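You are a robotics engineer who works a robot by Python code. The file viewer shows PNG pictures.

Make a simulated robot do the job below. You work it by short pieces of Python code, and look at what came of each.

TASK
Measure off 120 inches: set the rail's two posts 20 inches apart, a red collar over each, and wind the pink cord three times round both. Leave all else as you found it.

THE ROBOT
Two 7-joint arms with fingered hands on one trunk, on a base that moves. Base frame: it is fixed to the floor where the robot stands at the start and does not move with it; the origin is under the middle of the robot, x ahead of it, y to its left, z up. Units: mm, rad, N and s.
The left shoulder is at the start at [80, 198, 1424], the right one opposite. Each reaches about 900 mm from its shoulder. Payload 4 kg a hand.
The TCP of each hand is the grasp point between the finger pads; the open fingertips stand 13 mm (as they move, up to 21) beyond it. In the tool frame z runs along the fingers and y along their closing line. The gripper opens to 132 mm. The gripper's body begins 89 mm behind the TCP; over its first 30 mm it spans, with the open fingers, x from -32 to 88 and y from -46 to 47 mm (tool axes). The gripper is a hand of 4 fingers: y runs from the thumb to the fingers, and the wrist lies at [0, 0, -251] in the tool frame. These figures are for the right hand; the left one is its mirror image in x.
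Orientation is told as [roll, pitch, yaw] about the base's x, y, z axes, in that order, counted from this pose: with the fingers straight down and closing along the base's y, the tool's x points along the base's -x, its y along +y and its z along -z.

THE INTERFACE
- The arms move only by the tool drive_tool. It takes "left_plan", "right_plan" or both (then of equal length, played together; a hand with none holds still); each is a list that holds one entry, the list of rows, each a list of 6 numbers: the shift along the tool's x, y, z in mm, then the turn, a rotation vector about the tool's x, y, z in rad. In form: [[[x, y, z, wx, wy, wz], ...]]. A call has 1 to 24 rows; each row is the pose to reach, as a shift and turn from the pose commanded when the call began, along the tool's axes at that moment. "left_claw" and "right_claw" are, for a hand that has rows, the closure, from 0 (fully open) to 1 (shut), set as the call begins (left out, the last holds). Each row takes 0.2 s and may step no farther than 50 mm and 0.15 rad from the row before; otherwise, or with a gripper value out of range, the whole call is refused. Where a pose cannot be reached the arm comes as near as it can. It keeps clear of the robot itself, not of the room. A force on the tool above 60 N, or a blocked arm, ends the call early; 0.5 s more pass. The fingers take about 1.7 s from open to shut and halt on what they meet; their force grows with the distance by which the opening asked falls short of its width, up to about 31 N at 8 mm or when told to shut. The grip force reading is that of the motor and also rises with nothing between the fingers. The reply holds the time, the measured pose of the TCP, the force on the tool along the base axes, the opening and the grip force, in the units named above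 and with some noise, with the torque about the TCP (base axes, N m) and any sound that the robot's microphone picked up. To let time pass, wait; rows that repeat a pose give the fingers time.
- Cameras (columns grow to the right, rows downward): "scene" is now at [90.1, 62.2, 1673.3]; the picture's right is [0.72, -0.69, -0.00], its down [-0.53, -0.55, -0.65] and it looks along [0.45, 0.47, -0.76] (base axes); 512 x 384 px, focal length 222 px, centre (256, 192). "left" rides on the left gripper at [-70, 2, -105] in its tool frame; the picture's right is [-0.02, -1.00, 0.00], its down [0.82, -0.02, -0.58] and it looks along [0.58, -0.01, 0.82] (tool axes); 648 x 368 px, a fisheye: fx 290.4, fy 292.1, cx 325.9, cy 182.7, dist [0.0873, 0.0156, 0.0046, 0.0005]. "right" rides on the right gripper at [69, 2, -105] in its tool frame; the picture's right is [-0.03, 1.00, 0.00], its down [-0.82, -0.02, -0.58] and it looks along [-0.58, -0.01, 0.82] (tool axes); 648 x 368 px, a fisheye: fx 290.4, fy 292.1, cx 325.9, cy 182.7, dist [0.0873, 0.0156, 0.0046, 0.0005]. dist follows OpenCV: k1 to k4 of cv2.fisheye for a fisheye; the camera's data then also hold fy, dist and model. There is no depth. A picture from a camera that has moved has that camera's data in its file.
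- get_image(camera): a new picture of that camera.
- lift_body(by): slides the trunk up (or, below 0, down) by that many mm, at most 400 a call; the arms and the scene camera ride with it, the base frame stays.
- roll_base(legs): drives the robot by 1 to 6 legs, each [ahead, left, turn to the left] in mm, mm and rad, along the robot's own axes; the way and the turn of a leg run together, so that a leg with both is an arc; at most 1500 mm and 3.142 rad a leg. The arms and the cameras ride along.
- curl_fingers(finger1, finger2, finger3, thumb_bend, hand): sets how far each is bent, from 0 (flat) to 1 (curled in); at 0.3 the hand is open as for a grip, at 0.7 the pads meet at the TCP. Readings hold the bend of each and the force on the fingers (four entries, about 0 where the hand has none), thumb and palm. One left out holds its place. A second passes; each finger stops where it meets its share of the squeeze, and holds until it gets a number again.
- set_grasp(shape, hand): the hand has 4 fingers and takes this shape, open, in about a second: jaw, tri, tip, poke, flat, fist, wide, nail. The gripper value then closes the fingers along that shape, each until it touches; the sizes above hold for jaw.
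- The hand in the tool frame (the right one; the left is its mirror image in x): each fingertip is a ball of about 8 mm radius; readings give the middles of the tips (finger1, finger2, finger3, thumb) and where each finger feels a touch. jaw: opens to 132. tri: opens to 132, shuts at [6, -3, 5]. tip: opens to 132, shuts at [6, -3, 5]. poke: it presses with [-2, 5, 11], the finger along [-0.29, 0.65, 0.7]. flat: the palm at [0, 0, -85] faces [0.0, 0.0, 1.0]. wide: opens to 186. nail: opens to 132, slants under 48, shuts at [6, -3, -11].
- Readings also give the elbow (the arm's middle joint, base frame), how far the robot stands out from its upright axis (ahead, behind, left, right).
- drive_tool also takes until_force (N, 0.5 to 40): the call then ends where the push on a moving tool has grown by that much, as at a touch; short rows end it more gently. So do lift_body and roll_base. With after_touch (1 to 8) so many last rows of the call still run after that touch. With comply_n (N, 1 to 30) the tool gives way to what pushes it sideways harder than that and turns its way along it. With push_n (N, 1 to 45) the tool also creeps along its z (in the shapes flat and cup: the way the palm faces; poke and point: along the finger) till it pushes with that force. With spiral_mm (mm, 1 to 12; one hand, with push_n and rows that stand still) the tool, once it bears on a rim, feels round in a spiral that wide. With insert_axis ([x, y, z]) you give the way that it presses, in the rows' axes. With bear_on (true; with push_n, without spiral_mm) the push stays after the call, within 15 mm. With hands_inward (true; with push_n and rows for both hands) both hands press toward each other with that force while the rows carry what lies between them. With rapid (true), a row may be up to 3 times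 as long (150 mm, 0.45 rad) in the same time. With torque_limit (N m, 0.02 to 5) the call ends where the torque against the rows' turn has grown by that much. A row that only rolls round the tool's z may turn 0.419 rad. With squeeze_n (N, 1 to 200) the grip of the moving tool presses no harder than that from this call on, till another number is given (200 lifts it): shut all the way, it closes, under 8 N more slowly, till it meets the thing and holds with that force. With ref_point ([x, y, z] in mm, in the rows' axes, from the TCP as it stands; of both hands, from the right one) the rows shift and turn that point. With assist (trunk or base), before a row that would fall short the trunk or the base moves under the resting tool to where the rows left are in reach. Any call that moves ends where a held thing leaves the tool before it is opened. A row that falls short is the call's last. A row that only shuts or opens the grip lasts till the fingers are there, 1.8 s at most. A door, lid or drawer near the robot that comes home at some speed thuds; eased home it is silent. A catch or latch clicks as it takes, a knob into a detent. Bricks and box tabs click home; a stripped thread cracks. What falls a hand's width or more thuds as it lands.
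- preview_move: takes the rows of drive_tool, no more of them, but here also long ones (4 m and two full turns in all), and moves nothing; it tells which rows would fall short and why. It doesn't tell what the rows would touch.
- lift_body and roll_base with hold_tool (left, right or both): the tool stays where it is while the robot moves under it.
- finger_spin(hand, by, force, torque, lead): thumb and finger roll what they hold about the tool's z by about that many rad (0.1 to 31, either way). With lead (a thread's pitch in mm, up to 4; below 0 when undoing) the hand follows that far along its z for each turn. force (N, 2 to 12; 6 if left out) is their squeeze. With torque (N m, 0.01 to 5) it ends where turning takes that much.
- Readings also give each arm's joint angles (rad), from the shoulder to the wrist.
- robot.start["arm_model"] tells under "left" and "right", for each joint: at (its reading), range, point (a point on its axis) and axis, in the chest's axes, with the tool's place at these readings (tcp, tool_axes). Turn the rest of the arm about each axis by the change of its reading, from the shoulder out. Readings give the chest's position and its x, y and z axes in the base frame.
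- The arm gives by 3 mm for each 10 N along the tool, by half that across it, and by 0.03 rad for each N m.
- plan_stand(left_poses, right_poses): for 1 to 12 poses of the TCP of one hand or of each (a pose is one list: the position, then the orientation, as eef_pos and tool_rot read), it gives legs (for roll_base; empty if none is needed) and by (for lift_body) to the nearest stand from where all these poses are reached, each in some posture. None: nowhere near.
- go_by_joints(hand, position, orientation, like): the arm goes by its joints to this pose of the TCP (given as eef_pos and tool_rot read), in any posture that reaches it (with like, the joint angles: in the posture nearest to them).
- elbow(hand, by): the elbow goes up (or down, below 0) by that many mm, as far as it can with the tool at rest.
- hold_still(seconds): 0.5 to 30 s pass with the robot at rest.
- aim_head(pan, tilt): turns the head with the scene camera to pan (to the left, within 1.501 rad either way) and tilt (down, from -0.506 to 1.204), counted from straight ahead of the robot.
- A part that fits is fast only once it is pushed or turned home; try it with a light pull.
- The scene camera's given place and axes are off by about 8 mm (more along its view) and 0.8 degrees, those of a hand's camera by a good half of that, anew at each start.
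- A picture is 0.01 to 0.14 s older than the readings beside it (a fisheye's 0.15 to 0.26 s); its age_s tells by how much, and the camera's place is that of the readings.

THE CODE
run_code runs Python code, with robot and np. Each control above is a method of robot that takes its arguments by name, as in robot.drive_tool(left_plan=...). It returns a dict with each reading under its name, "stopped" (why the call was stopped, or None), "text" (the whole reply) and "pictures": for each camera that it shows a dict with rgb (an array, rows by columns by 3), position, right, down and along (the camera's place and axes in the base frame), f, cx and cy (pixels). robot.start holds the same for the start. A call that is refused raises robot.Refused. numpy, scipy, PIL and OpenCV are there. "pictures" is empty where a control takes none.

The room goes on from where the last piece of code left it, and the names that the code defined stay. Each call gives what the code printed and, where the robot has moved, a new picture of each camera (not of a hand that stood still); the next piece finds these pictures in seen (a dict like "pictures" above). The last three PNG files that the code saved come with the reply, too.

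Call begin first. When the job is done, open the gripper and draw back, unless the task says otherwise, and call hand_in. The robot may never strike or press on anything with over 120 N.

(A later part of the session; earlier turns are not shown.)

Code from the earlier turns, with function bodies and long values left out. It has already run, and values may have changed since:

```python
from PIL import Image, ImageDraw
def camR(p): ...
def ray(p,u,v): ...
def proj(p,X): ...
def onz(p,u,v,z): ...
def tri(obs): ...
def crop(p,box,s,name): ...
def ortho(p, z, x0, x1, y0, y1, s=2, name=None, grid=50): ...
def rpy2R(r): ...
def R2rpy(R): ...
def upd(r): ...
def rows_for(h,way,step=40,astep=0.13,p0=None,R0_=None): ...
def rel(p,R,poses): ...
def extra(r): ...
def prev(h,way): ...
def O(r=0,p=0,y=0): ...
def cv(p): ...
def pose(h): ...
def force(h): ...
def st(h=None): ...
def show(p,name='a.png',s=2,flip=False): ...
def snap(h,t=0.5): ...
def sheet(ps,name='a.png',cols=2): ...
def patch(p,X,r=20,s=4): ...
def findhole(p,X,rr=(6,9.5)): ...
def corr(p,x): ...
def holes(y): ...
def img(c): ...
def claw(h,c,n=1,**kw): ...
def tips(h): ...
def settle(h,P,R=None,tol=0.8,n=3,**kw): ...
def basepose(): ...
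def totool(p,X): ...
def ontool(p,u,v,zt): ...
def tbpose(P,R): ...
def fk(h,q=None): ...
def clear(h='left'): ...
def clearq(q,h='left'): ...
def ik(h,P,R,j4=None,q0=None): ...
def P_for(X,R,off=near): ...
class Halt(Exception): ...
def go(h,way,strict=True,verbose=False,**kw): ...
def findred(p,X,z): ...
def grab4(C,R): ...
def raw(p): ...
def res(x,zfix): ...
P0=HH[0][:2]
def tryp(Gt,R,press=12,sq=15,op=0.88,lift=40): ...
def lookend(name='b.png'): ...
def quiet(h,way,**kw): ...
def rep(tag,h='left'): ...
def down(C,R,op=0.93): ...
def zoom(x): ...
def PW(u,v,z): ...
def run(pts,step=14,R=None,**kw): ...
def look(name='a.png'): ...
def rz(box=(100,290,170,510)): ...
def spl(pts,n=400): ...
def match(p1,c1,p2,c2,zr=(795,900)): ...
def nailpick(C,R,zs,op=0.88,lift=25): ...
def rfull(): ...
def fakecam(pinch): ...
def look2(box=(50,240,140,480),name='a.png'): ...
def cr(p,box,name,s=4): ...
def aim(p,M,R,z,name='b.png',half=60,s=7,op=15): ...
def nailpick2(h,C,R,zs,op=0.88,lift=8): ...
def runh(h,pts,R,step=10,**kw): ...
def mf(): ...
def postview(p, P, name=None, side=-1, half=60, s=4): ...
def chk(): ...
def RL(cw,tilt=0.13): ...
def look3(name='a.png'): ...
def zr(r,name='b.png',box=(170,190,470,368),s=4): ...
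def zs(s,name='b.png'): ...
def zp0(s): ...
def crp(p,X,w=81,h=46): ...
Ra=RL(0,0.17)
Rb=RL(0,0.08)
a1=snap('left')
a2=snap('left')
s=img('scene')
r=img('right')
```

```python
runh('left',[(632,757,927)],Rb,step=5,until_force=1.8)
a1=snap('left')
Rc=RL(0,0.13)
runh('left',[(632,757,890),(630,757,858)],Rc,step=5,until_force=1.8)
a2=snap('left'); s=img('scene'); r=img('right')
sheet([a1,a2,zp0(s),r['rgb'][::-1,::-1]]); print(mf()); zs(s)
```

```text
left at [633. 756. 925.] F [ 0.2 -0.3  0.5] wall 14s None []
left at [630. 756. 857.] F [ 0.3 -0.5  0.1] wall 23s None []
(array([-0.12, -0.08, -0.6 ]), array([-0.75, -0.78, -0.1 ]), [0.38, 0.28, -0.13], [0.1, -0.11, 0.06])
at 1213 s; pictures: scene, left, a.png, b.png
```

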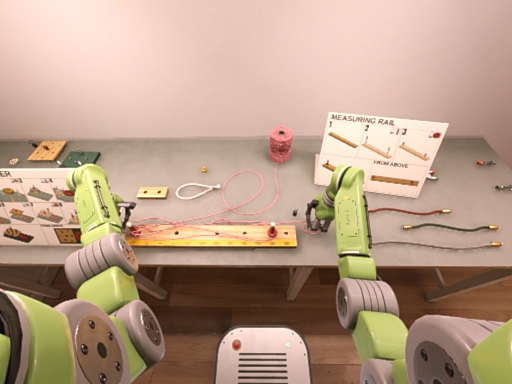

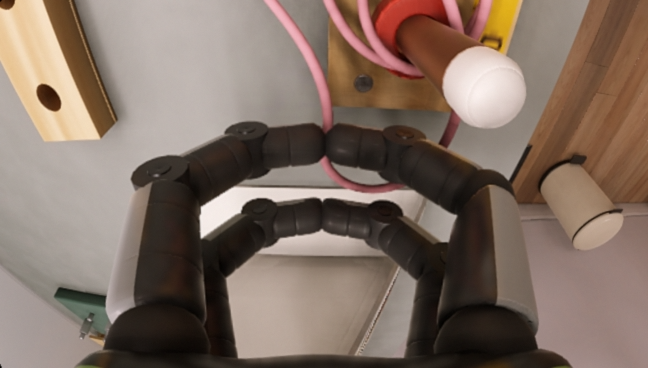

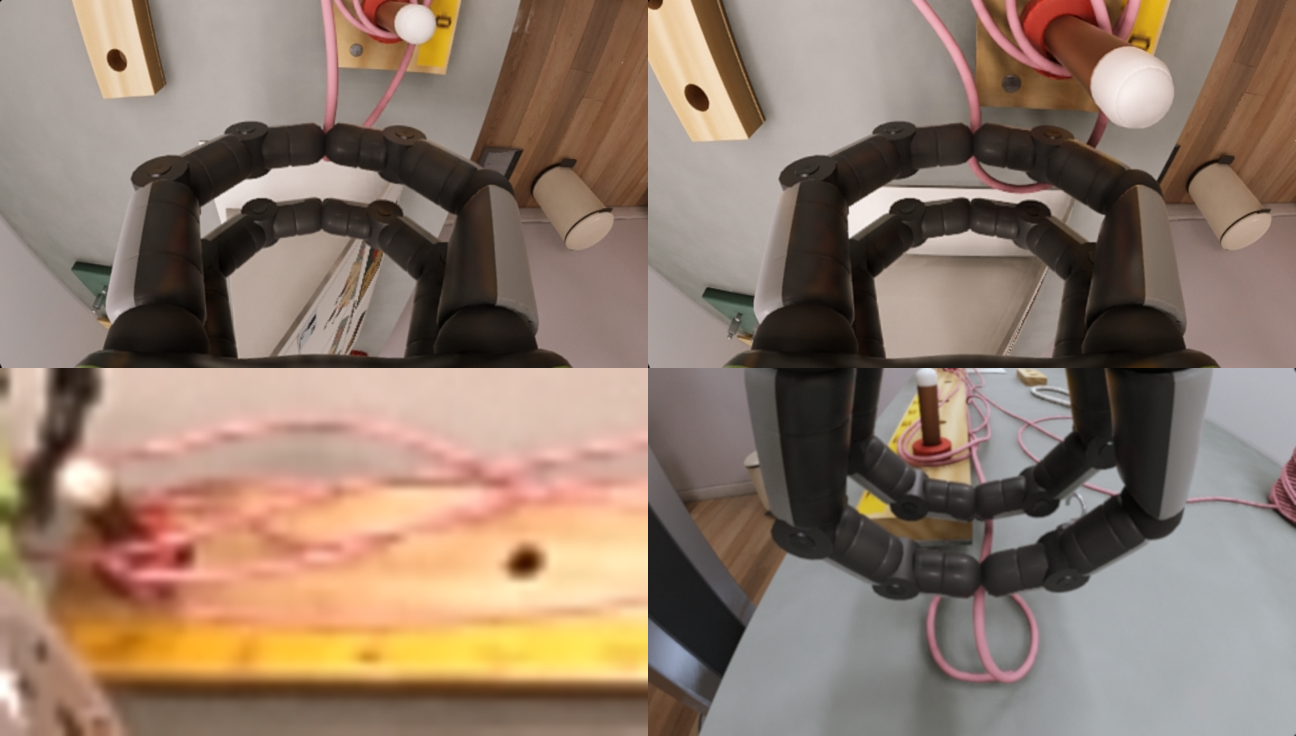

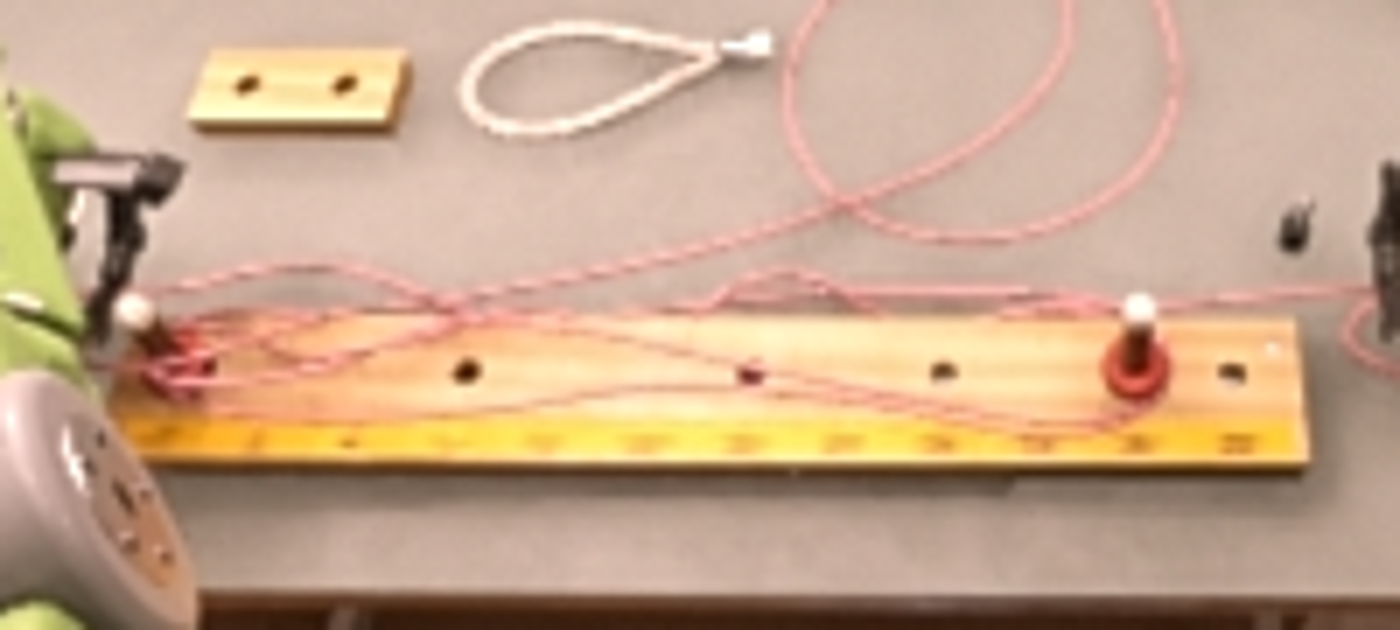

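```python
runh('left',[(626,757,848)],Rc,step=4,until_force=1.8)
a1=snap('left')
claw('left',0.78,n=4)
a2=snap('left')
runh('left',[(626,757,880)],Rc,step=5,until_force=2)
a3=snap('left'); s=img('scene')
sheet([a1,a2,a3,zp0(s)])
```

```text
left at [623. 756. 845.] F [ 0.5  0.1 -0.4] wall 8s None []
left at [628. 759. 883.] F [-0.1  0.4 -1. ] wall 12s None []
at 1219 s; pictures: scene, left, a.png
```

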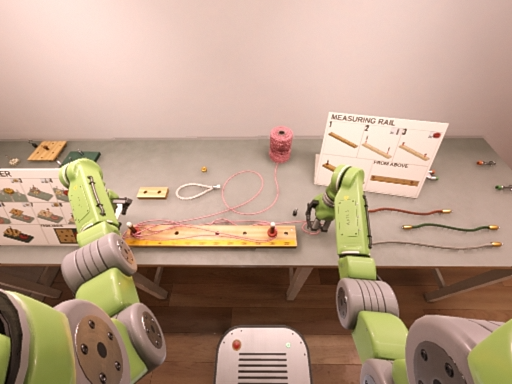

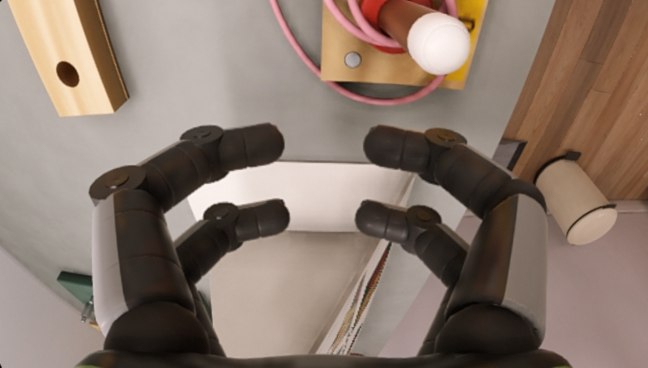

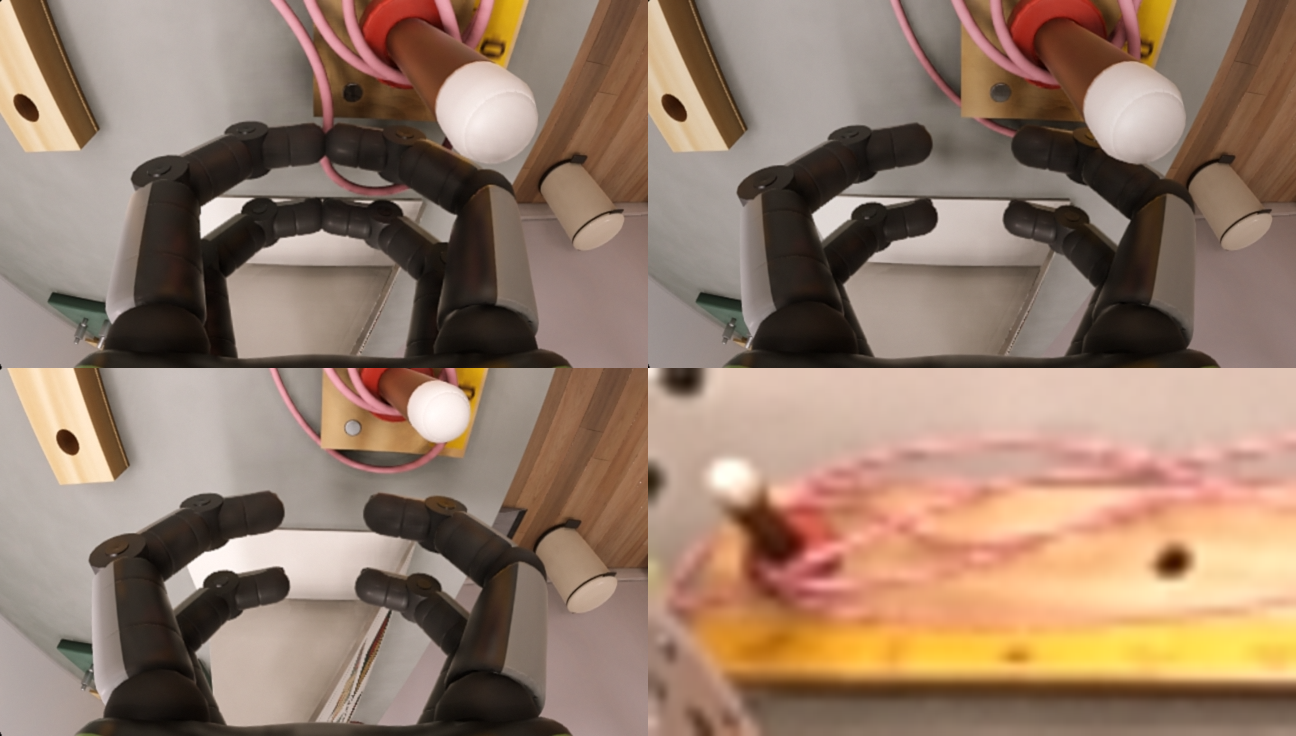

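```python
runh('left',[(626,757,935)],Rc,step=10,until_force=2)
runh('left',[(640,680,935)],RL(0,0.1),step=12,until_force=2)
a1=snap('left')
ortho(a1,820,500,740,600,840,s=4.5,name='b.png',grid=20)
postview(a1,P0,'c.png')
```

```text
left at [626. 756. 934.] F [0.  1.3 0.6] wall 17s None []
left at [640. 682. 935.] F [-1.   0.5  0.6] wall 23s None []
at 1226 s; pictures: scene, left, b.png, c.png
```

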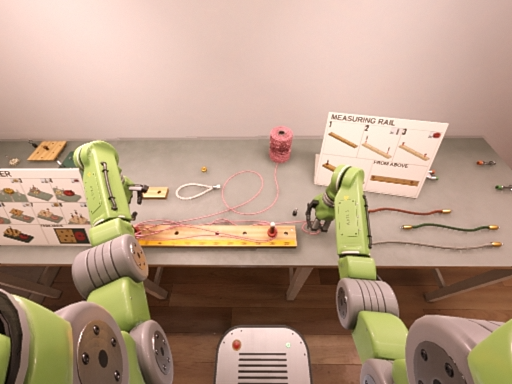

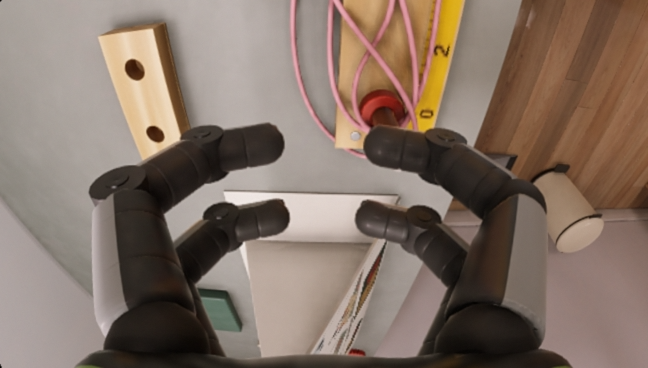

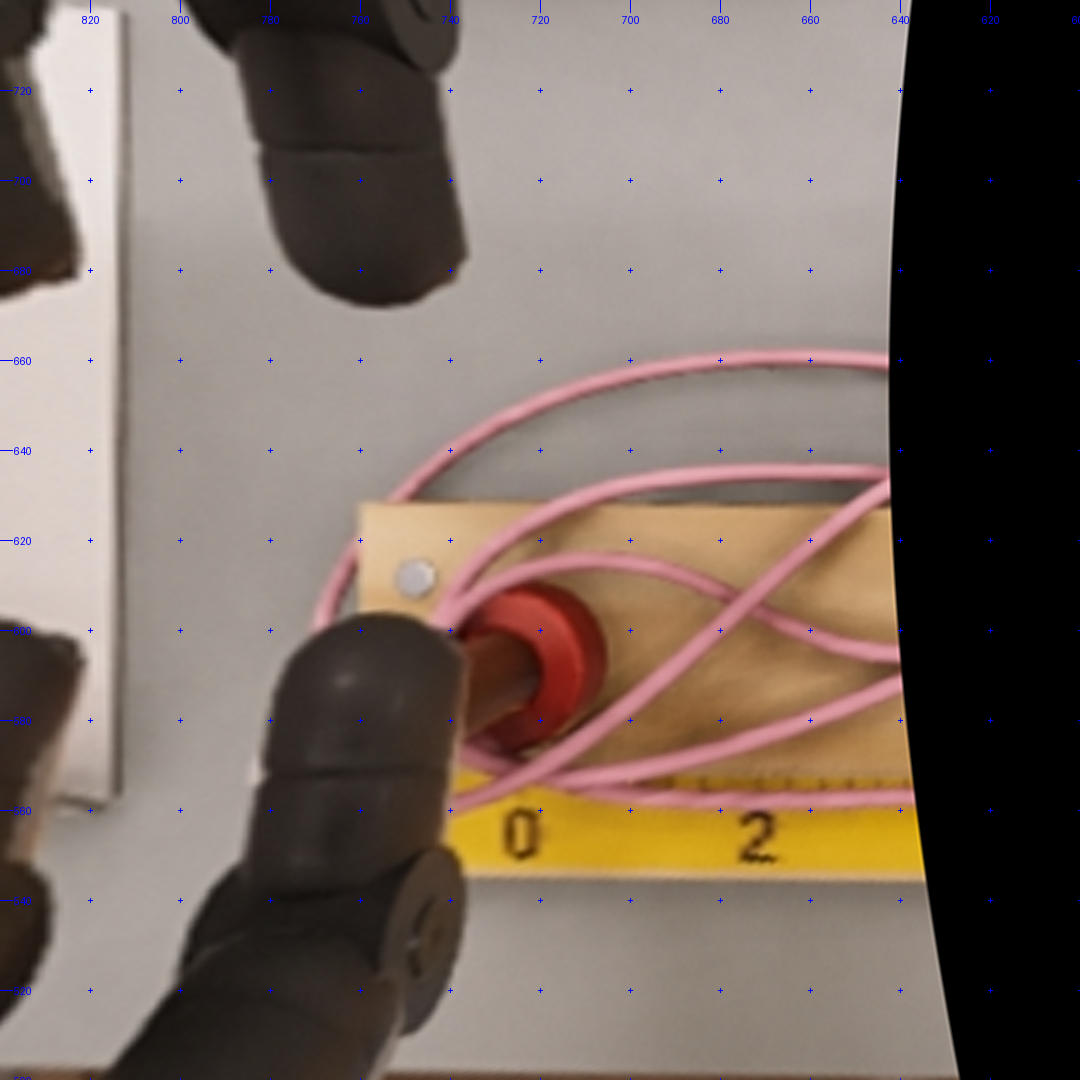

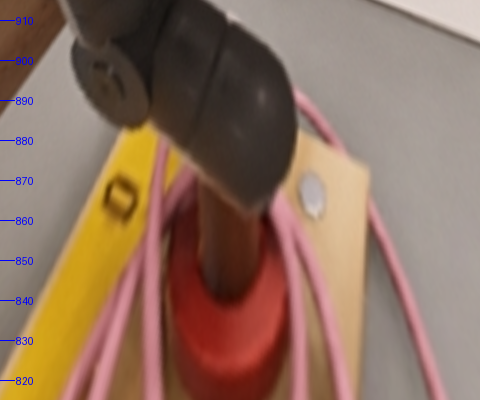

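```python
Rd=RL(0,0.05)
claw('left',0.85,n=2)
runh('left',[(590,760,935),(566,762,930)],Rd,step=15,until_force=2)
a0=snap('left')
runh('left',[(566,762,868)],Rd,step=8,until_force=2)
a1=snap('left')
aim(a1,(566,755),Rd,829,half=50,s=8)
sheet([a0,a1])
```

```text
left at [563. 762. 929.] F [0.5 0.7 0.5] wall 26s None []
left at [568. 762. 871.] F [ 0.9 -0.9  0. ] wall 14s None []
at 1236 s; pictures: scene, left, b.png, a.png
```

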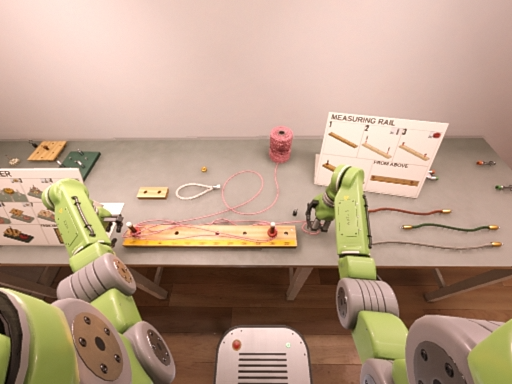

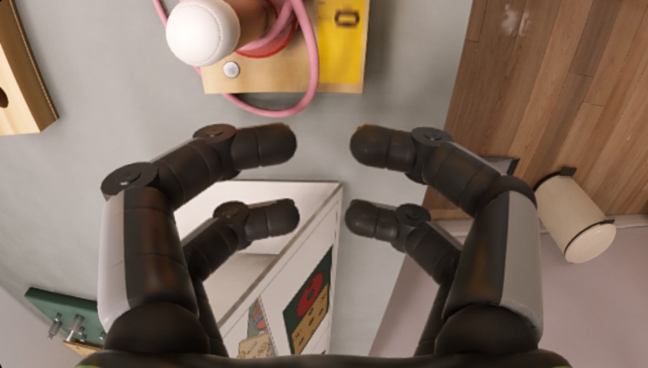

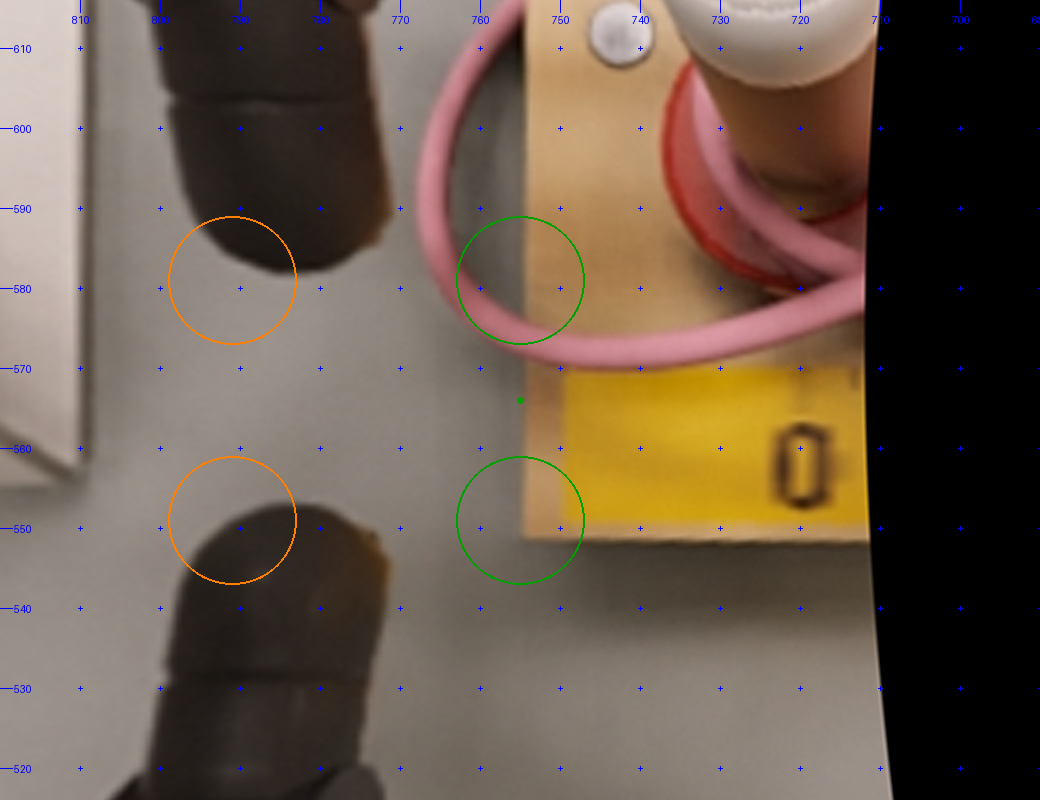

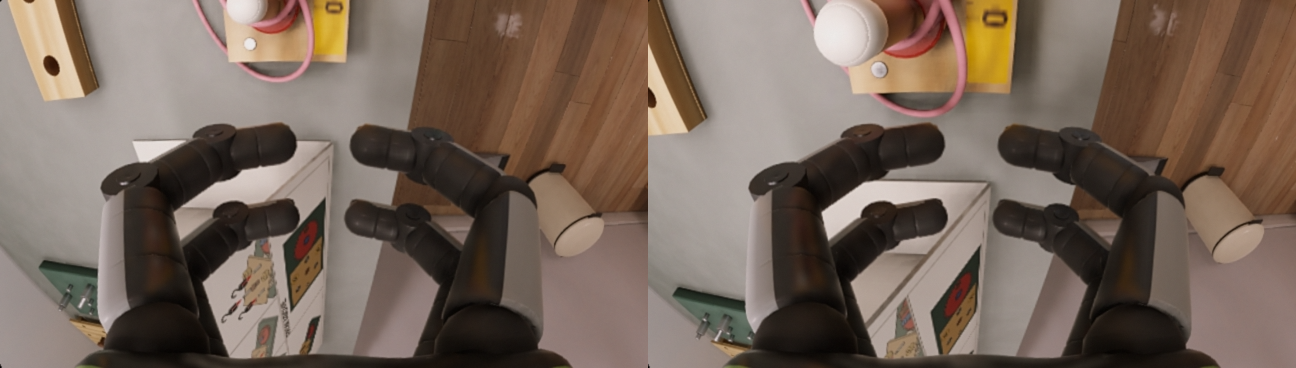

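```python
Mx=(572.5,751)
claw('left',0.88,n=2)
runh('left',[(572.5,752,862),(572.5,752,846)],Rd,step=4,until_force=2)
a1=snap('left')
aim(a1,Mx,Rd,830,half=40,s=10)
print(tips('left').round(1))
```

```text
left at [573. 754. 844.] F [ 0.2  0.4 -0.2] wall 13s None []
[[588.  753.5 844. ]
 [586.7 789.4 845.7]
 [556.5 789.3 846.2]
 [557.  754.  845. ]]
at 1240 s; pictures: scene, left, b.png
```

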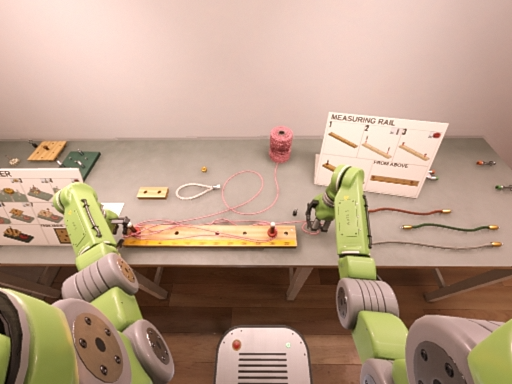

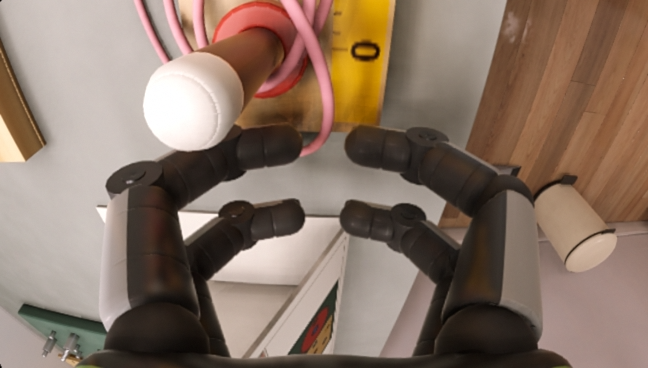

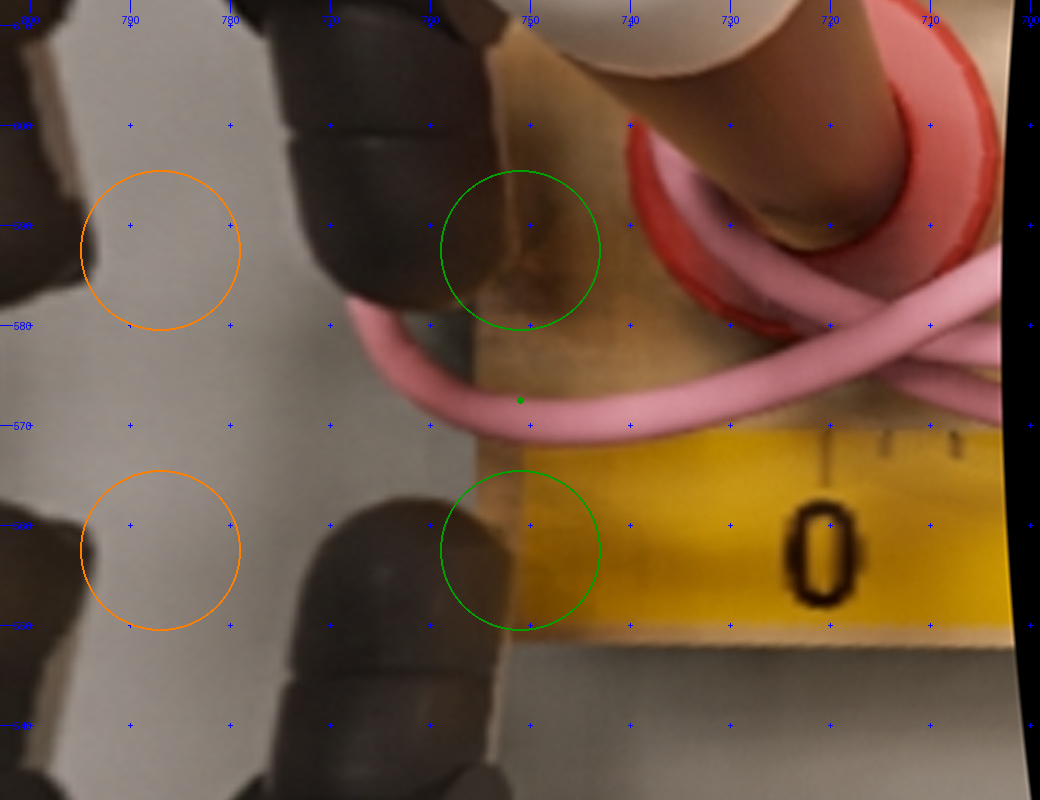

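```python
nailpick2('left',(571,750),Rd,832,lift=12)
print(tips('left').round(1))
```

```text
down tipz [834.7 835.7] y [ 15.3 -15.7] F [-0.3  1.   0.6] ff [0.0, 0.1, 0.0, 0.0, 0.3, 0.0] gf 0.0 w 14.9
press tipz [834.6 835.3] y [ 15.  -15.7] F [-0.6  0.1  3.1] ff [1.1, 0.0, 0.1, 0.0, 2.6, 0.1] gf 0.0 w 15.8
shut tipz [833.3 834.1] y [ 4.8 -6.1] F [-0.6 -1.5  5.9] ff [0.0, 0.0, 0.1, 0.1, 0.0, 0.0] gf 0.0 w 0.0
up tipz [840.1 839.9] y [ 4.8 -5.5] F [-0.6 -0.4 -0.3] ff [0.0, 0.0, 0.0, 0.0, 0.0, 0.0] gf 25.2 w 0.0
up tipz [853.5 853.3] y [ 4.8 -5.5] F [-0.2  0.5  0.5] ff [0.0, 0.1, 0.0, 0.0, 0.1, 0.0] gf 25.4 w 0.0
[[575.8 750.5 853.4]
 [574.5 787.  854. ]
 [566.4 786.4 855.1]
 [565.5 749.7 853.3]]
at 1250 s; pictures: scene, left, a.png
```

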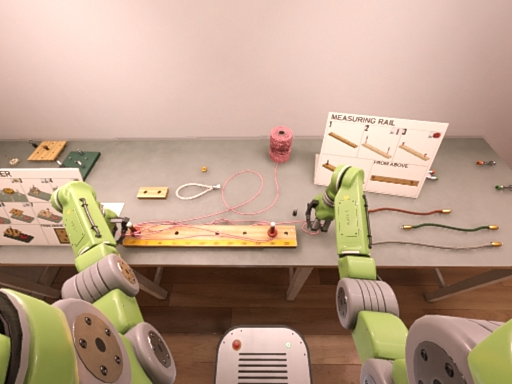

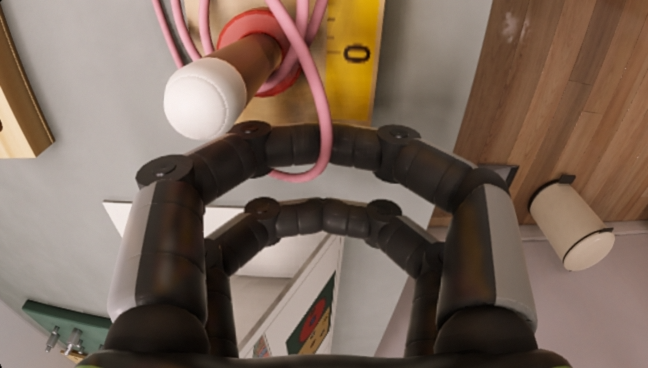

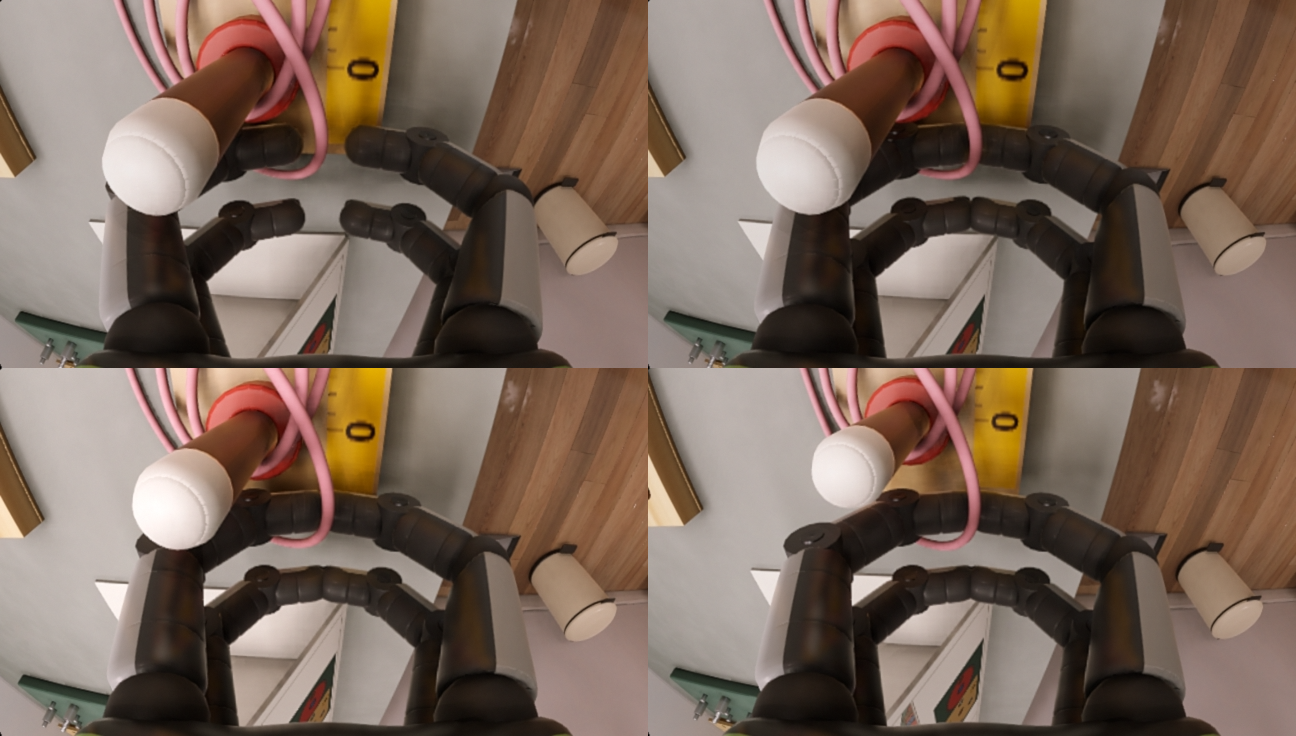

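```python
runh('left',[(580,758,866),(618,762,872)],Rd,step=5,until_force=1.8)
a1=snap('left'); s=img('scene')
sheet([a1,zp0(s)])
```

```text
left at [620. 759. 870.] F [-0.3 -0.6 -0.2] wall 14s None []
at 1254 s; pictures: scene, left, a.png
```

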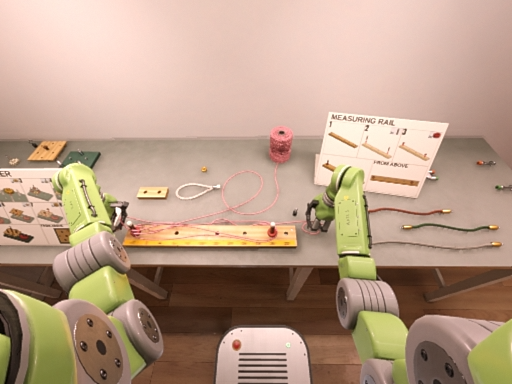

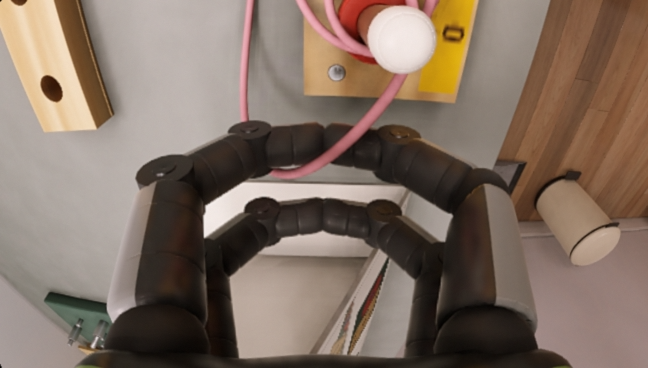

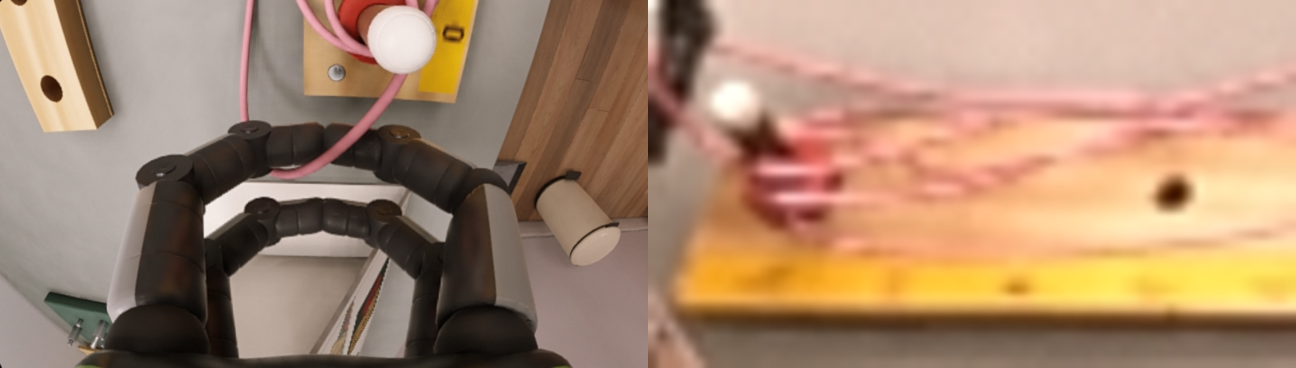

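```python
runh('left',[(590,757,868),(560,754,862)],Rd,step=5,until_force=1.8)
a1=snap('left'); s1=img('scene')
runh('left',[(530,750,856)],Rd,step=5,until_force=1.8)
a2=snap('left'); s=img('scene')
sheet([a1,zp0(s1),a2,zp0(s)])
```

```text
left at [558. 757. 862.] F [-0.9  0.3  0.2] wall 16s None []
left at [529. 751. 854.] F [-0.3  0.1 -0.7] wall 10s None []
at 1262 s; pictures: scene, left, a.png
```

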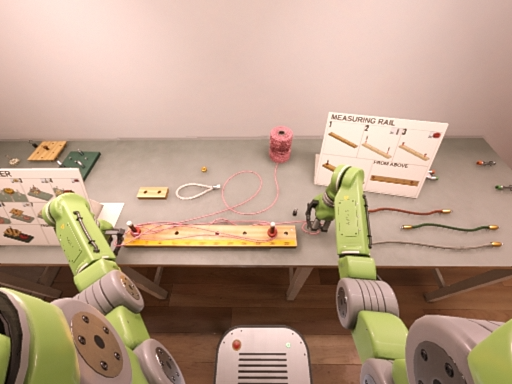

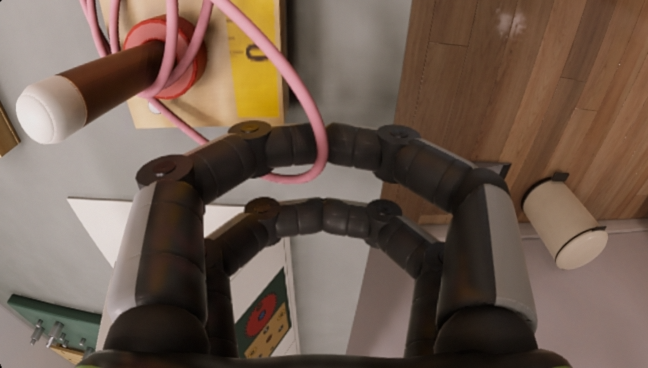

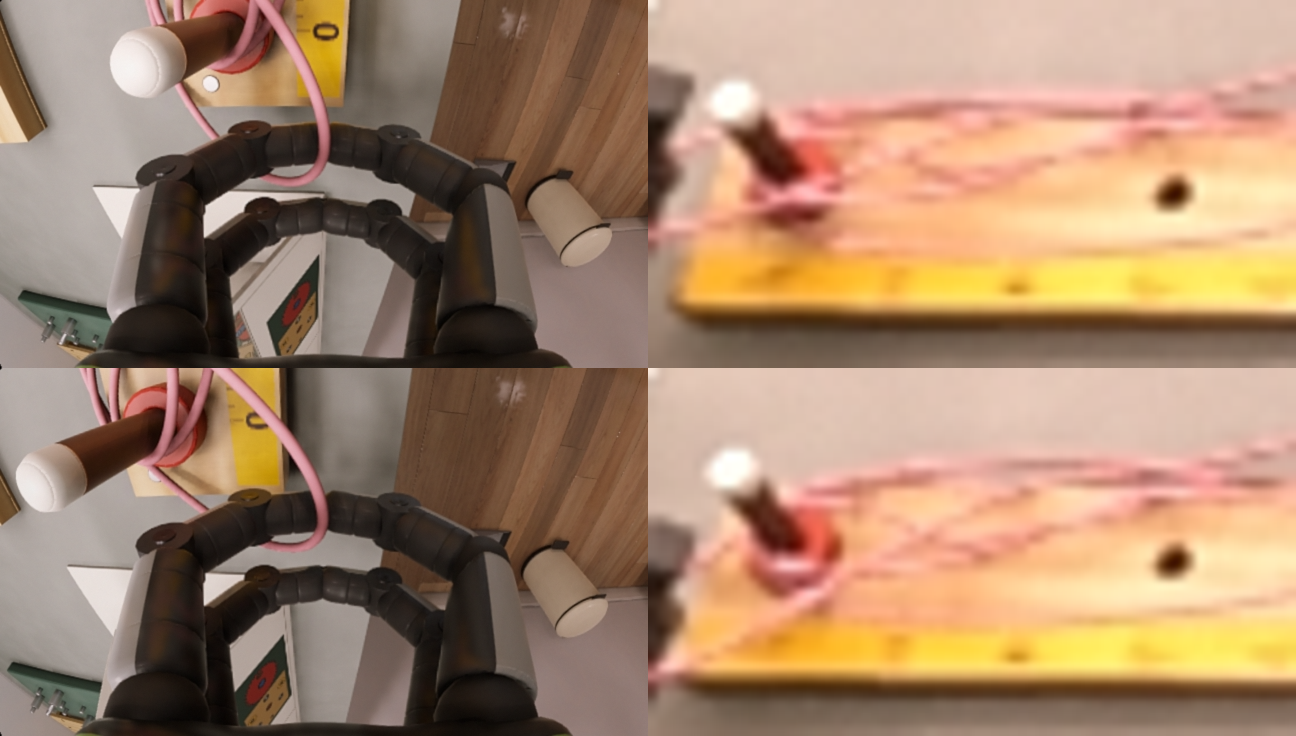

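```python
runh('left',[(514,725,852),(512,690,850)],Rd,step=5,until_force=1.8)
a1=snap('left'); s1=img('scene')
runh('left',[(520,640,848)],Rd,step=5,until_force=1.8)
a2=snap('left'); s=img('scene')
sheet([a1,zp0(s1),a2,zp0(s)])
```

```text
left at [510. 687. 848.] F [-0.2 -0.2 -0.3] wall 27s None []
left at [520. 638. 848.] F [-0.2  0.2  0.2] wall 16s None []
at 1272 s; pictures: scene, left, a.png
```

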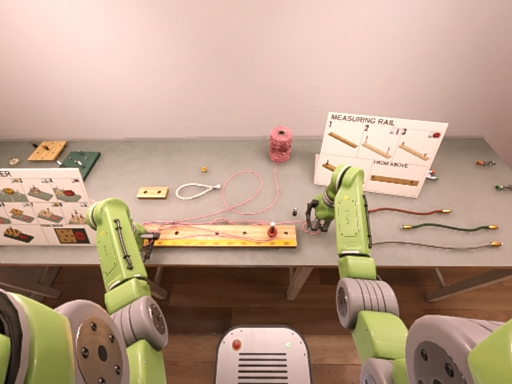

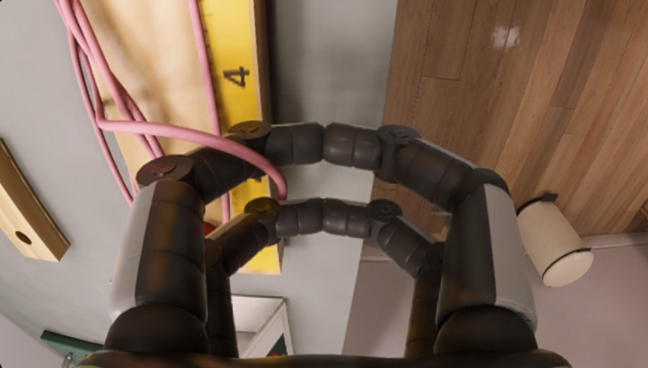

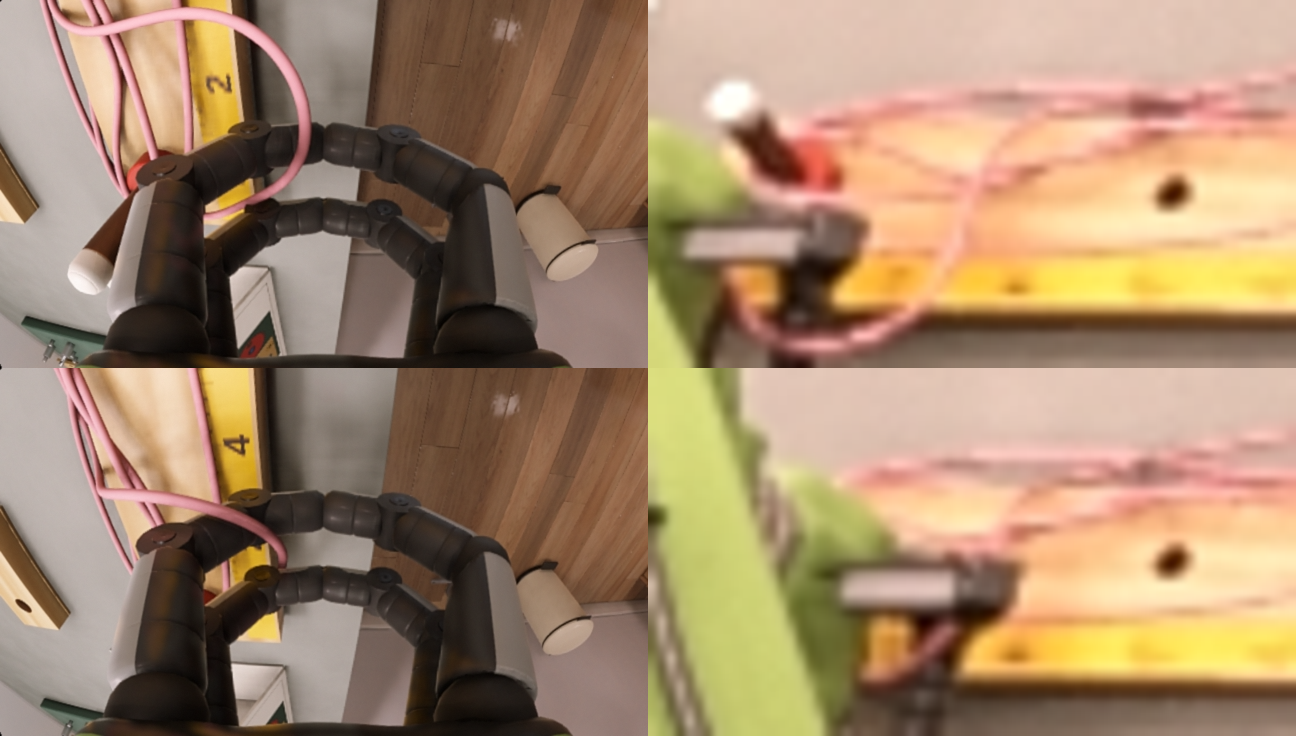

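```python
runh('left',[(540,600,848),(556,570,848)],Rd,step=5,until_force=1.8)
a2=snap('left'); s=img('scene'); r=img('right')
sheet([a2,zp0(s),r['rgb'][::-1,::-1]]); print(mf())
```

```text
left at [557. 571. 848.] F [-0.6  0.3 -0.1] wall 35s None []
(array([ 0.63, -1.03,  0.  ]), array([-0.11,  0.53, -1.3 ]), [-0.14, 0.18, -0.26], [-0.02, 0.13, 0.02])
at 1281 s; pictures: scene, left, a.png
```

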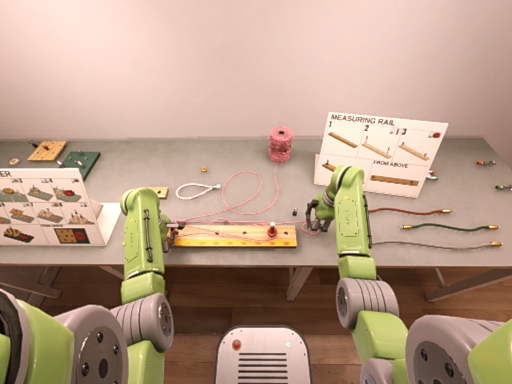

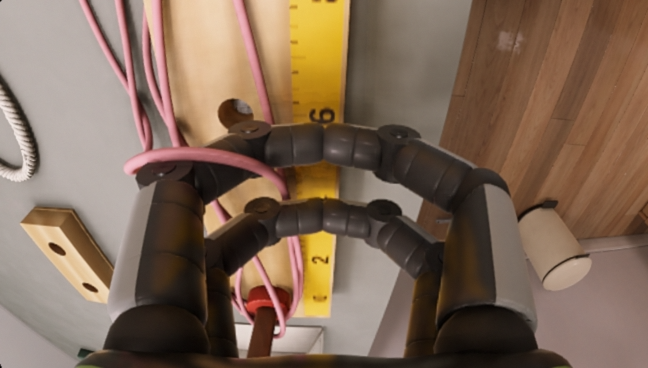

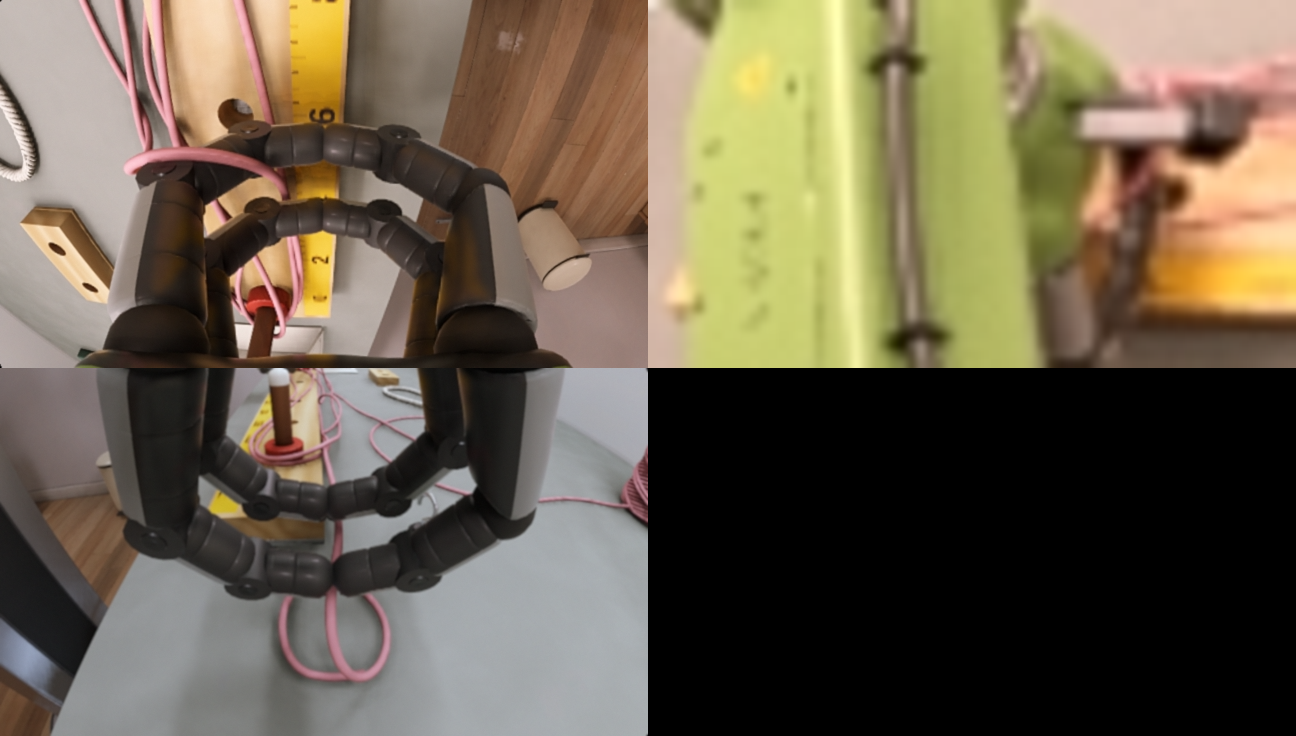

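```python
postview(a2,P0,'b.png')
Image.fromarray(a2['rgb'][230:368,190:350][::-1,::-1]).resize((1120,966),Image.BICUBIC).save('c.png')
```

```text
at 1281 s; pictures: b.png, c.png
```

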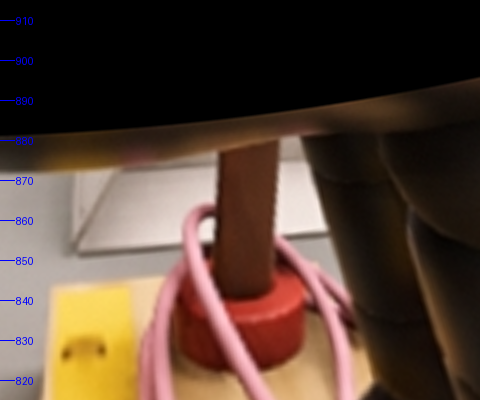

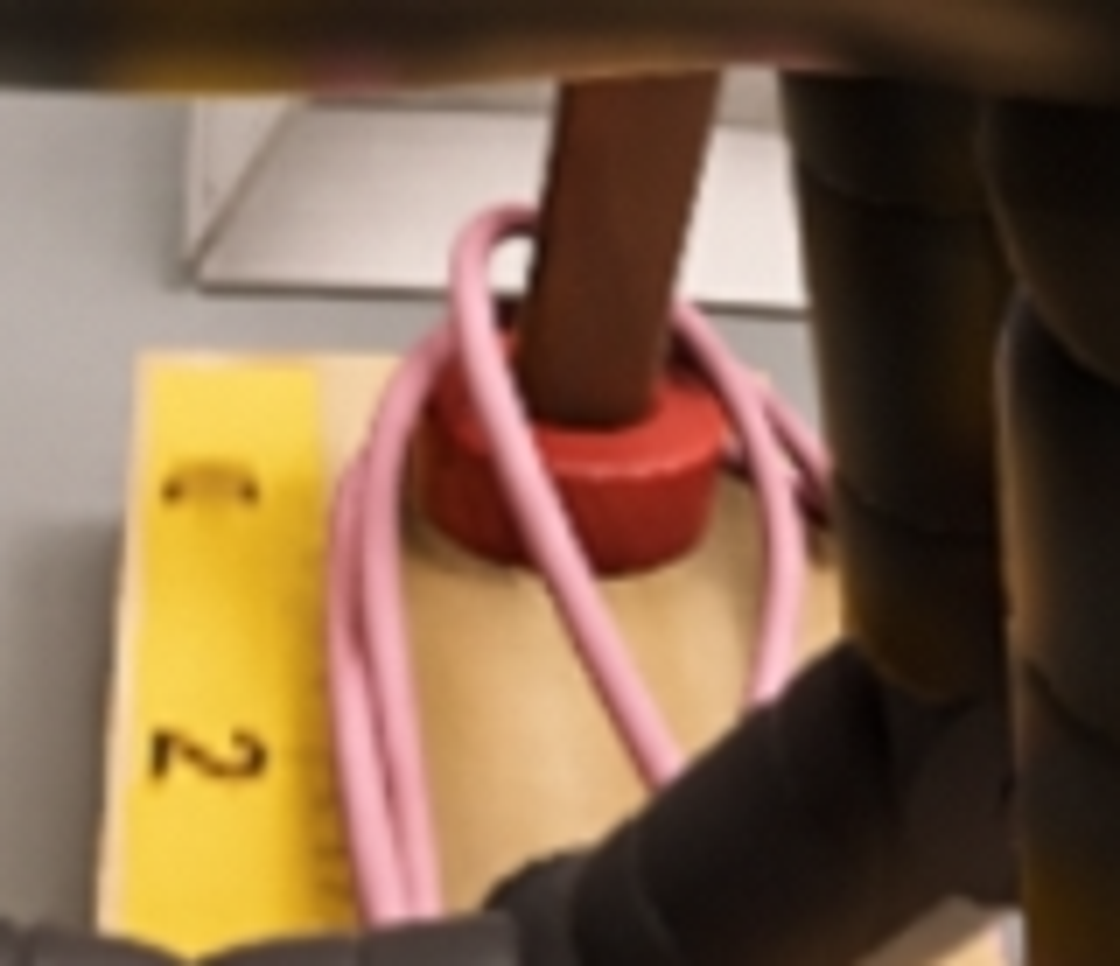

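```python
runh('left',[(548,595,858)],Rd,step=5,until_force=1.8)
a1=snap('left')
claw('left',0.7,n=4); a2=snap('left')
claw('left',0.45,n=4); a3=snap('left'); print(tips('left').round())
s=img('scene')
sheet([a1,a2,a3,zp0(s)])
```

```text
left at [546. 594. 854.] F [ 0.6 -0.6 -1.1] wall 25s None []
[[591. 595. 839.]
 [591. 631. 842.]
 [503. 631. 841.]
 [503. 594. 840.]]
at 1291 s; pictures: scene, left, a.png
```

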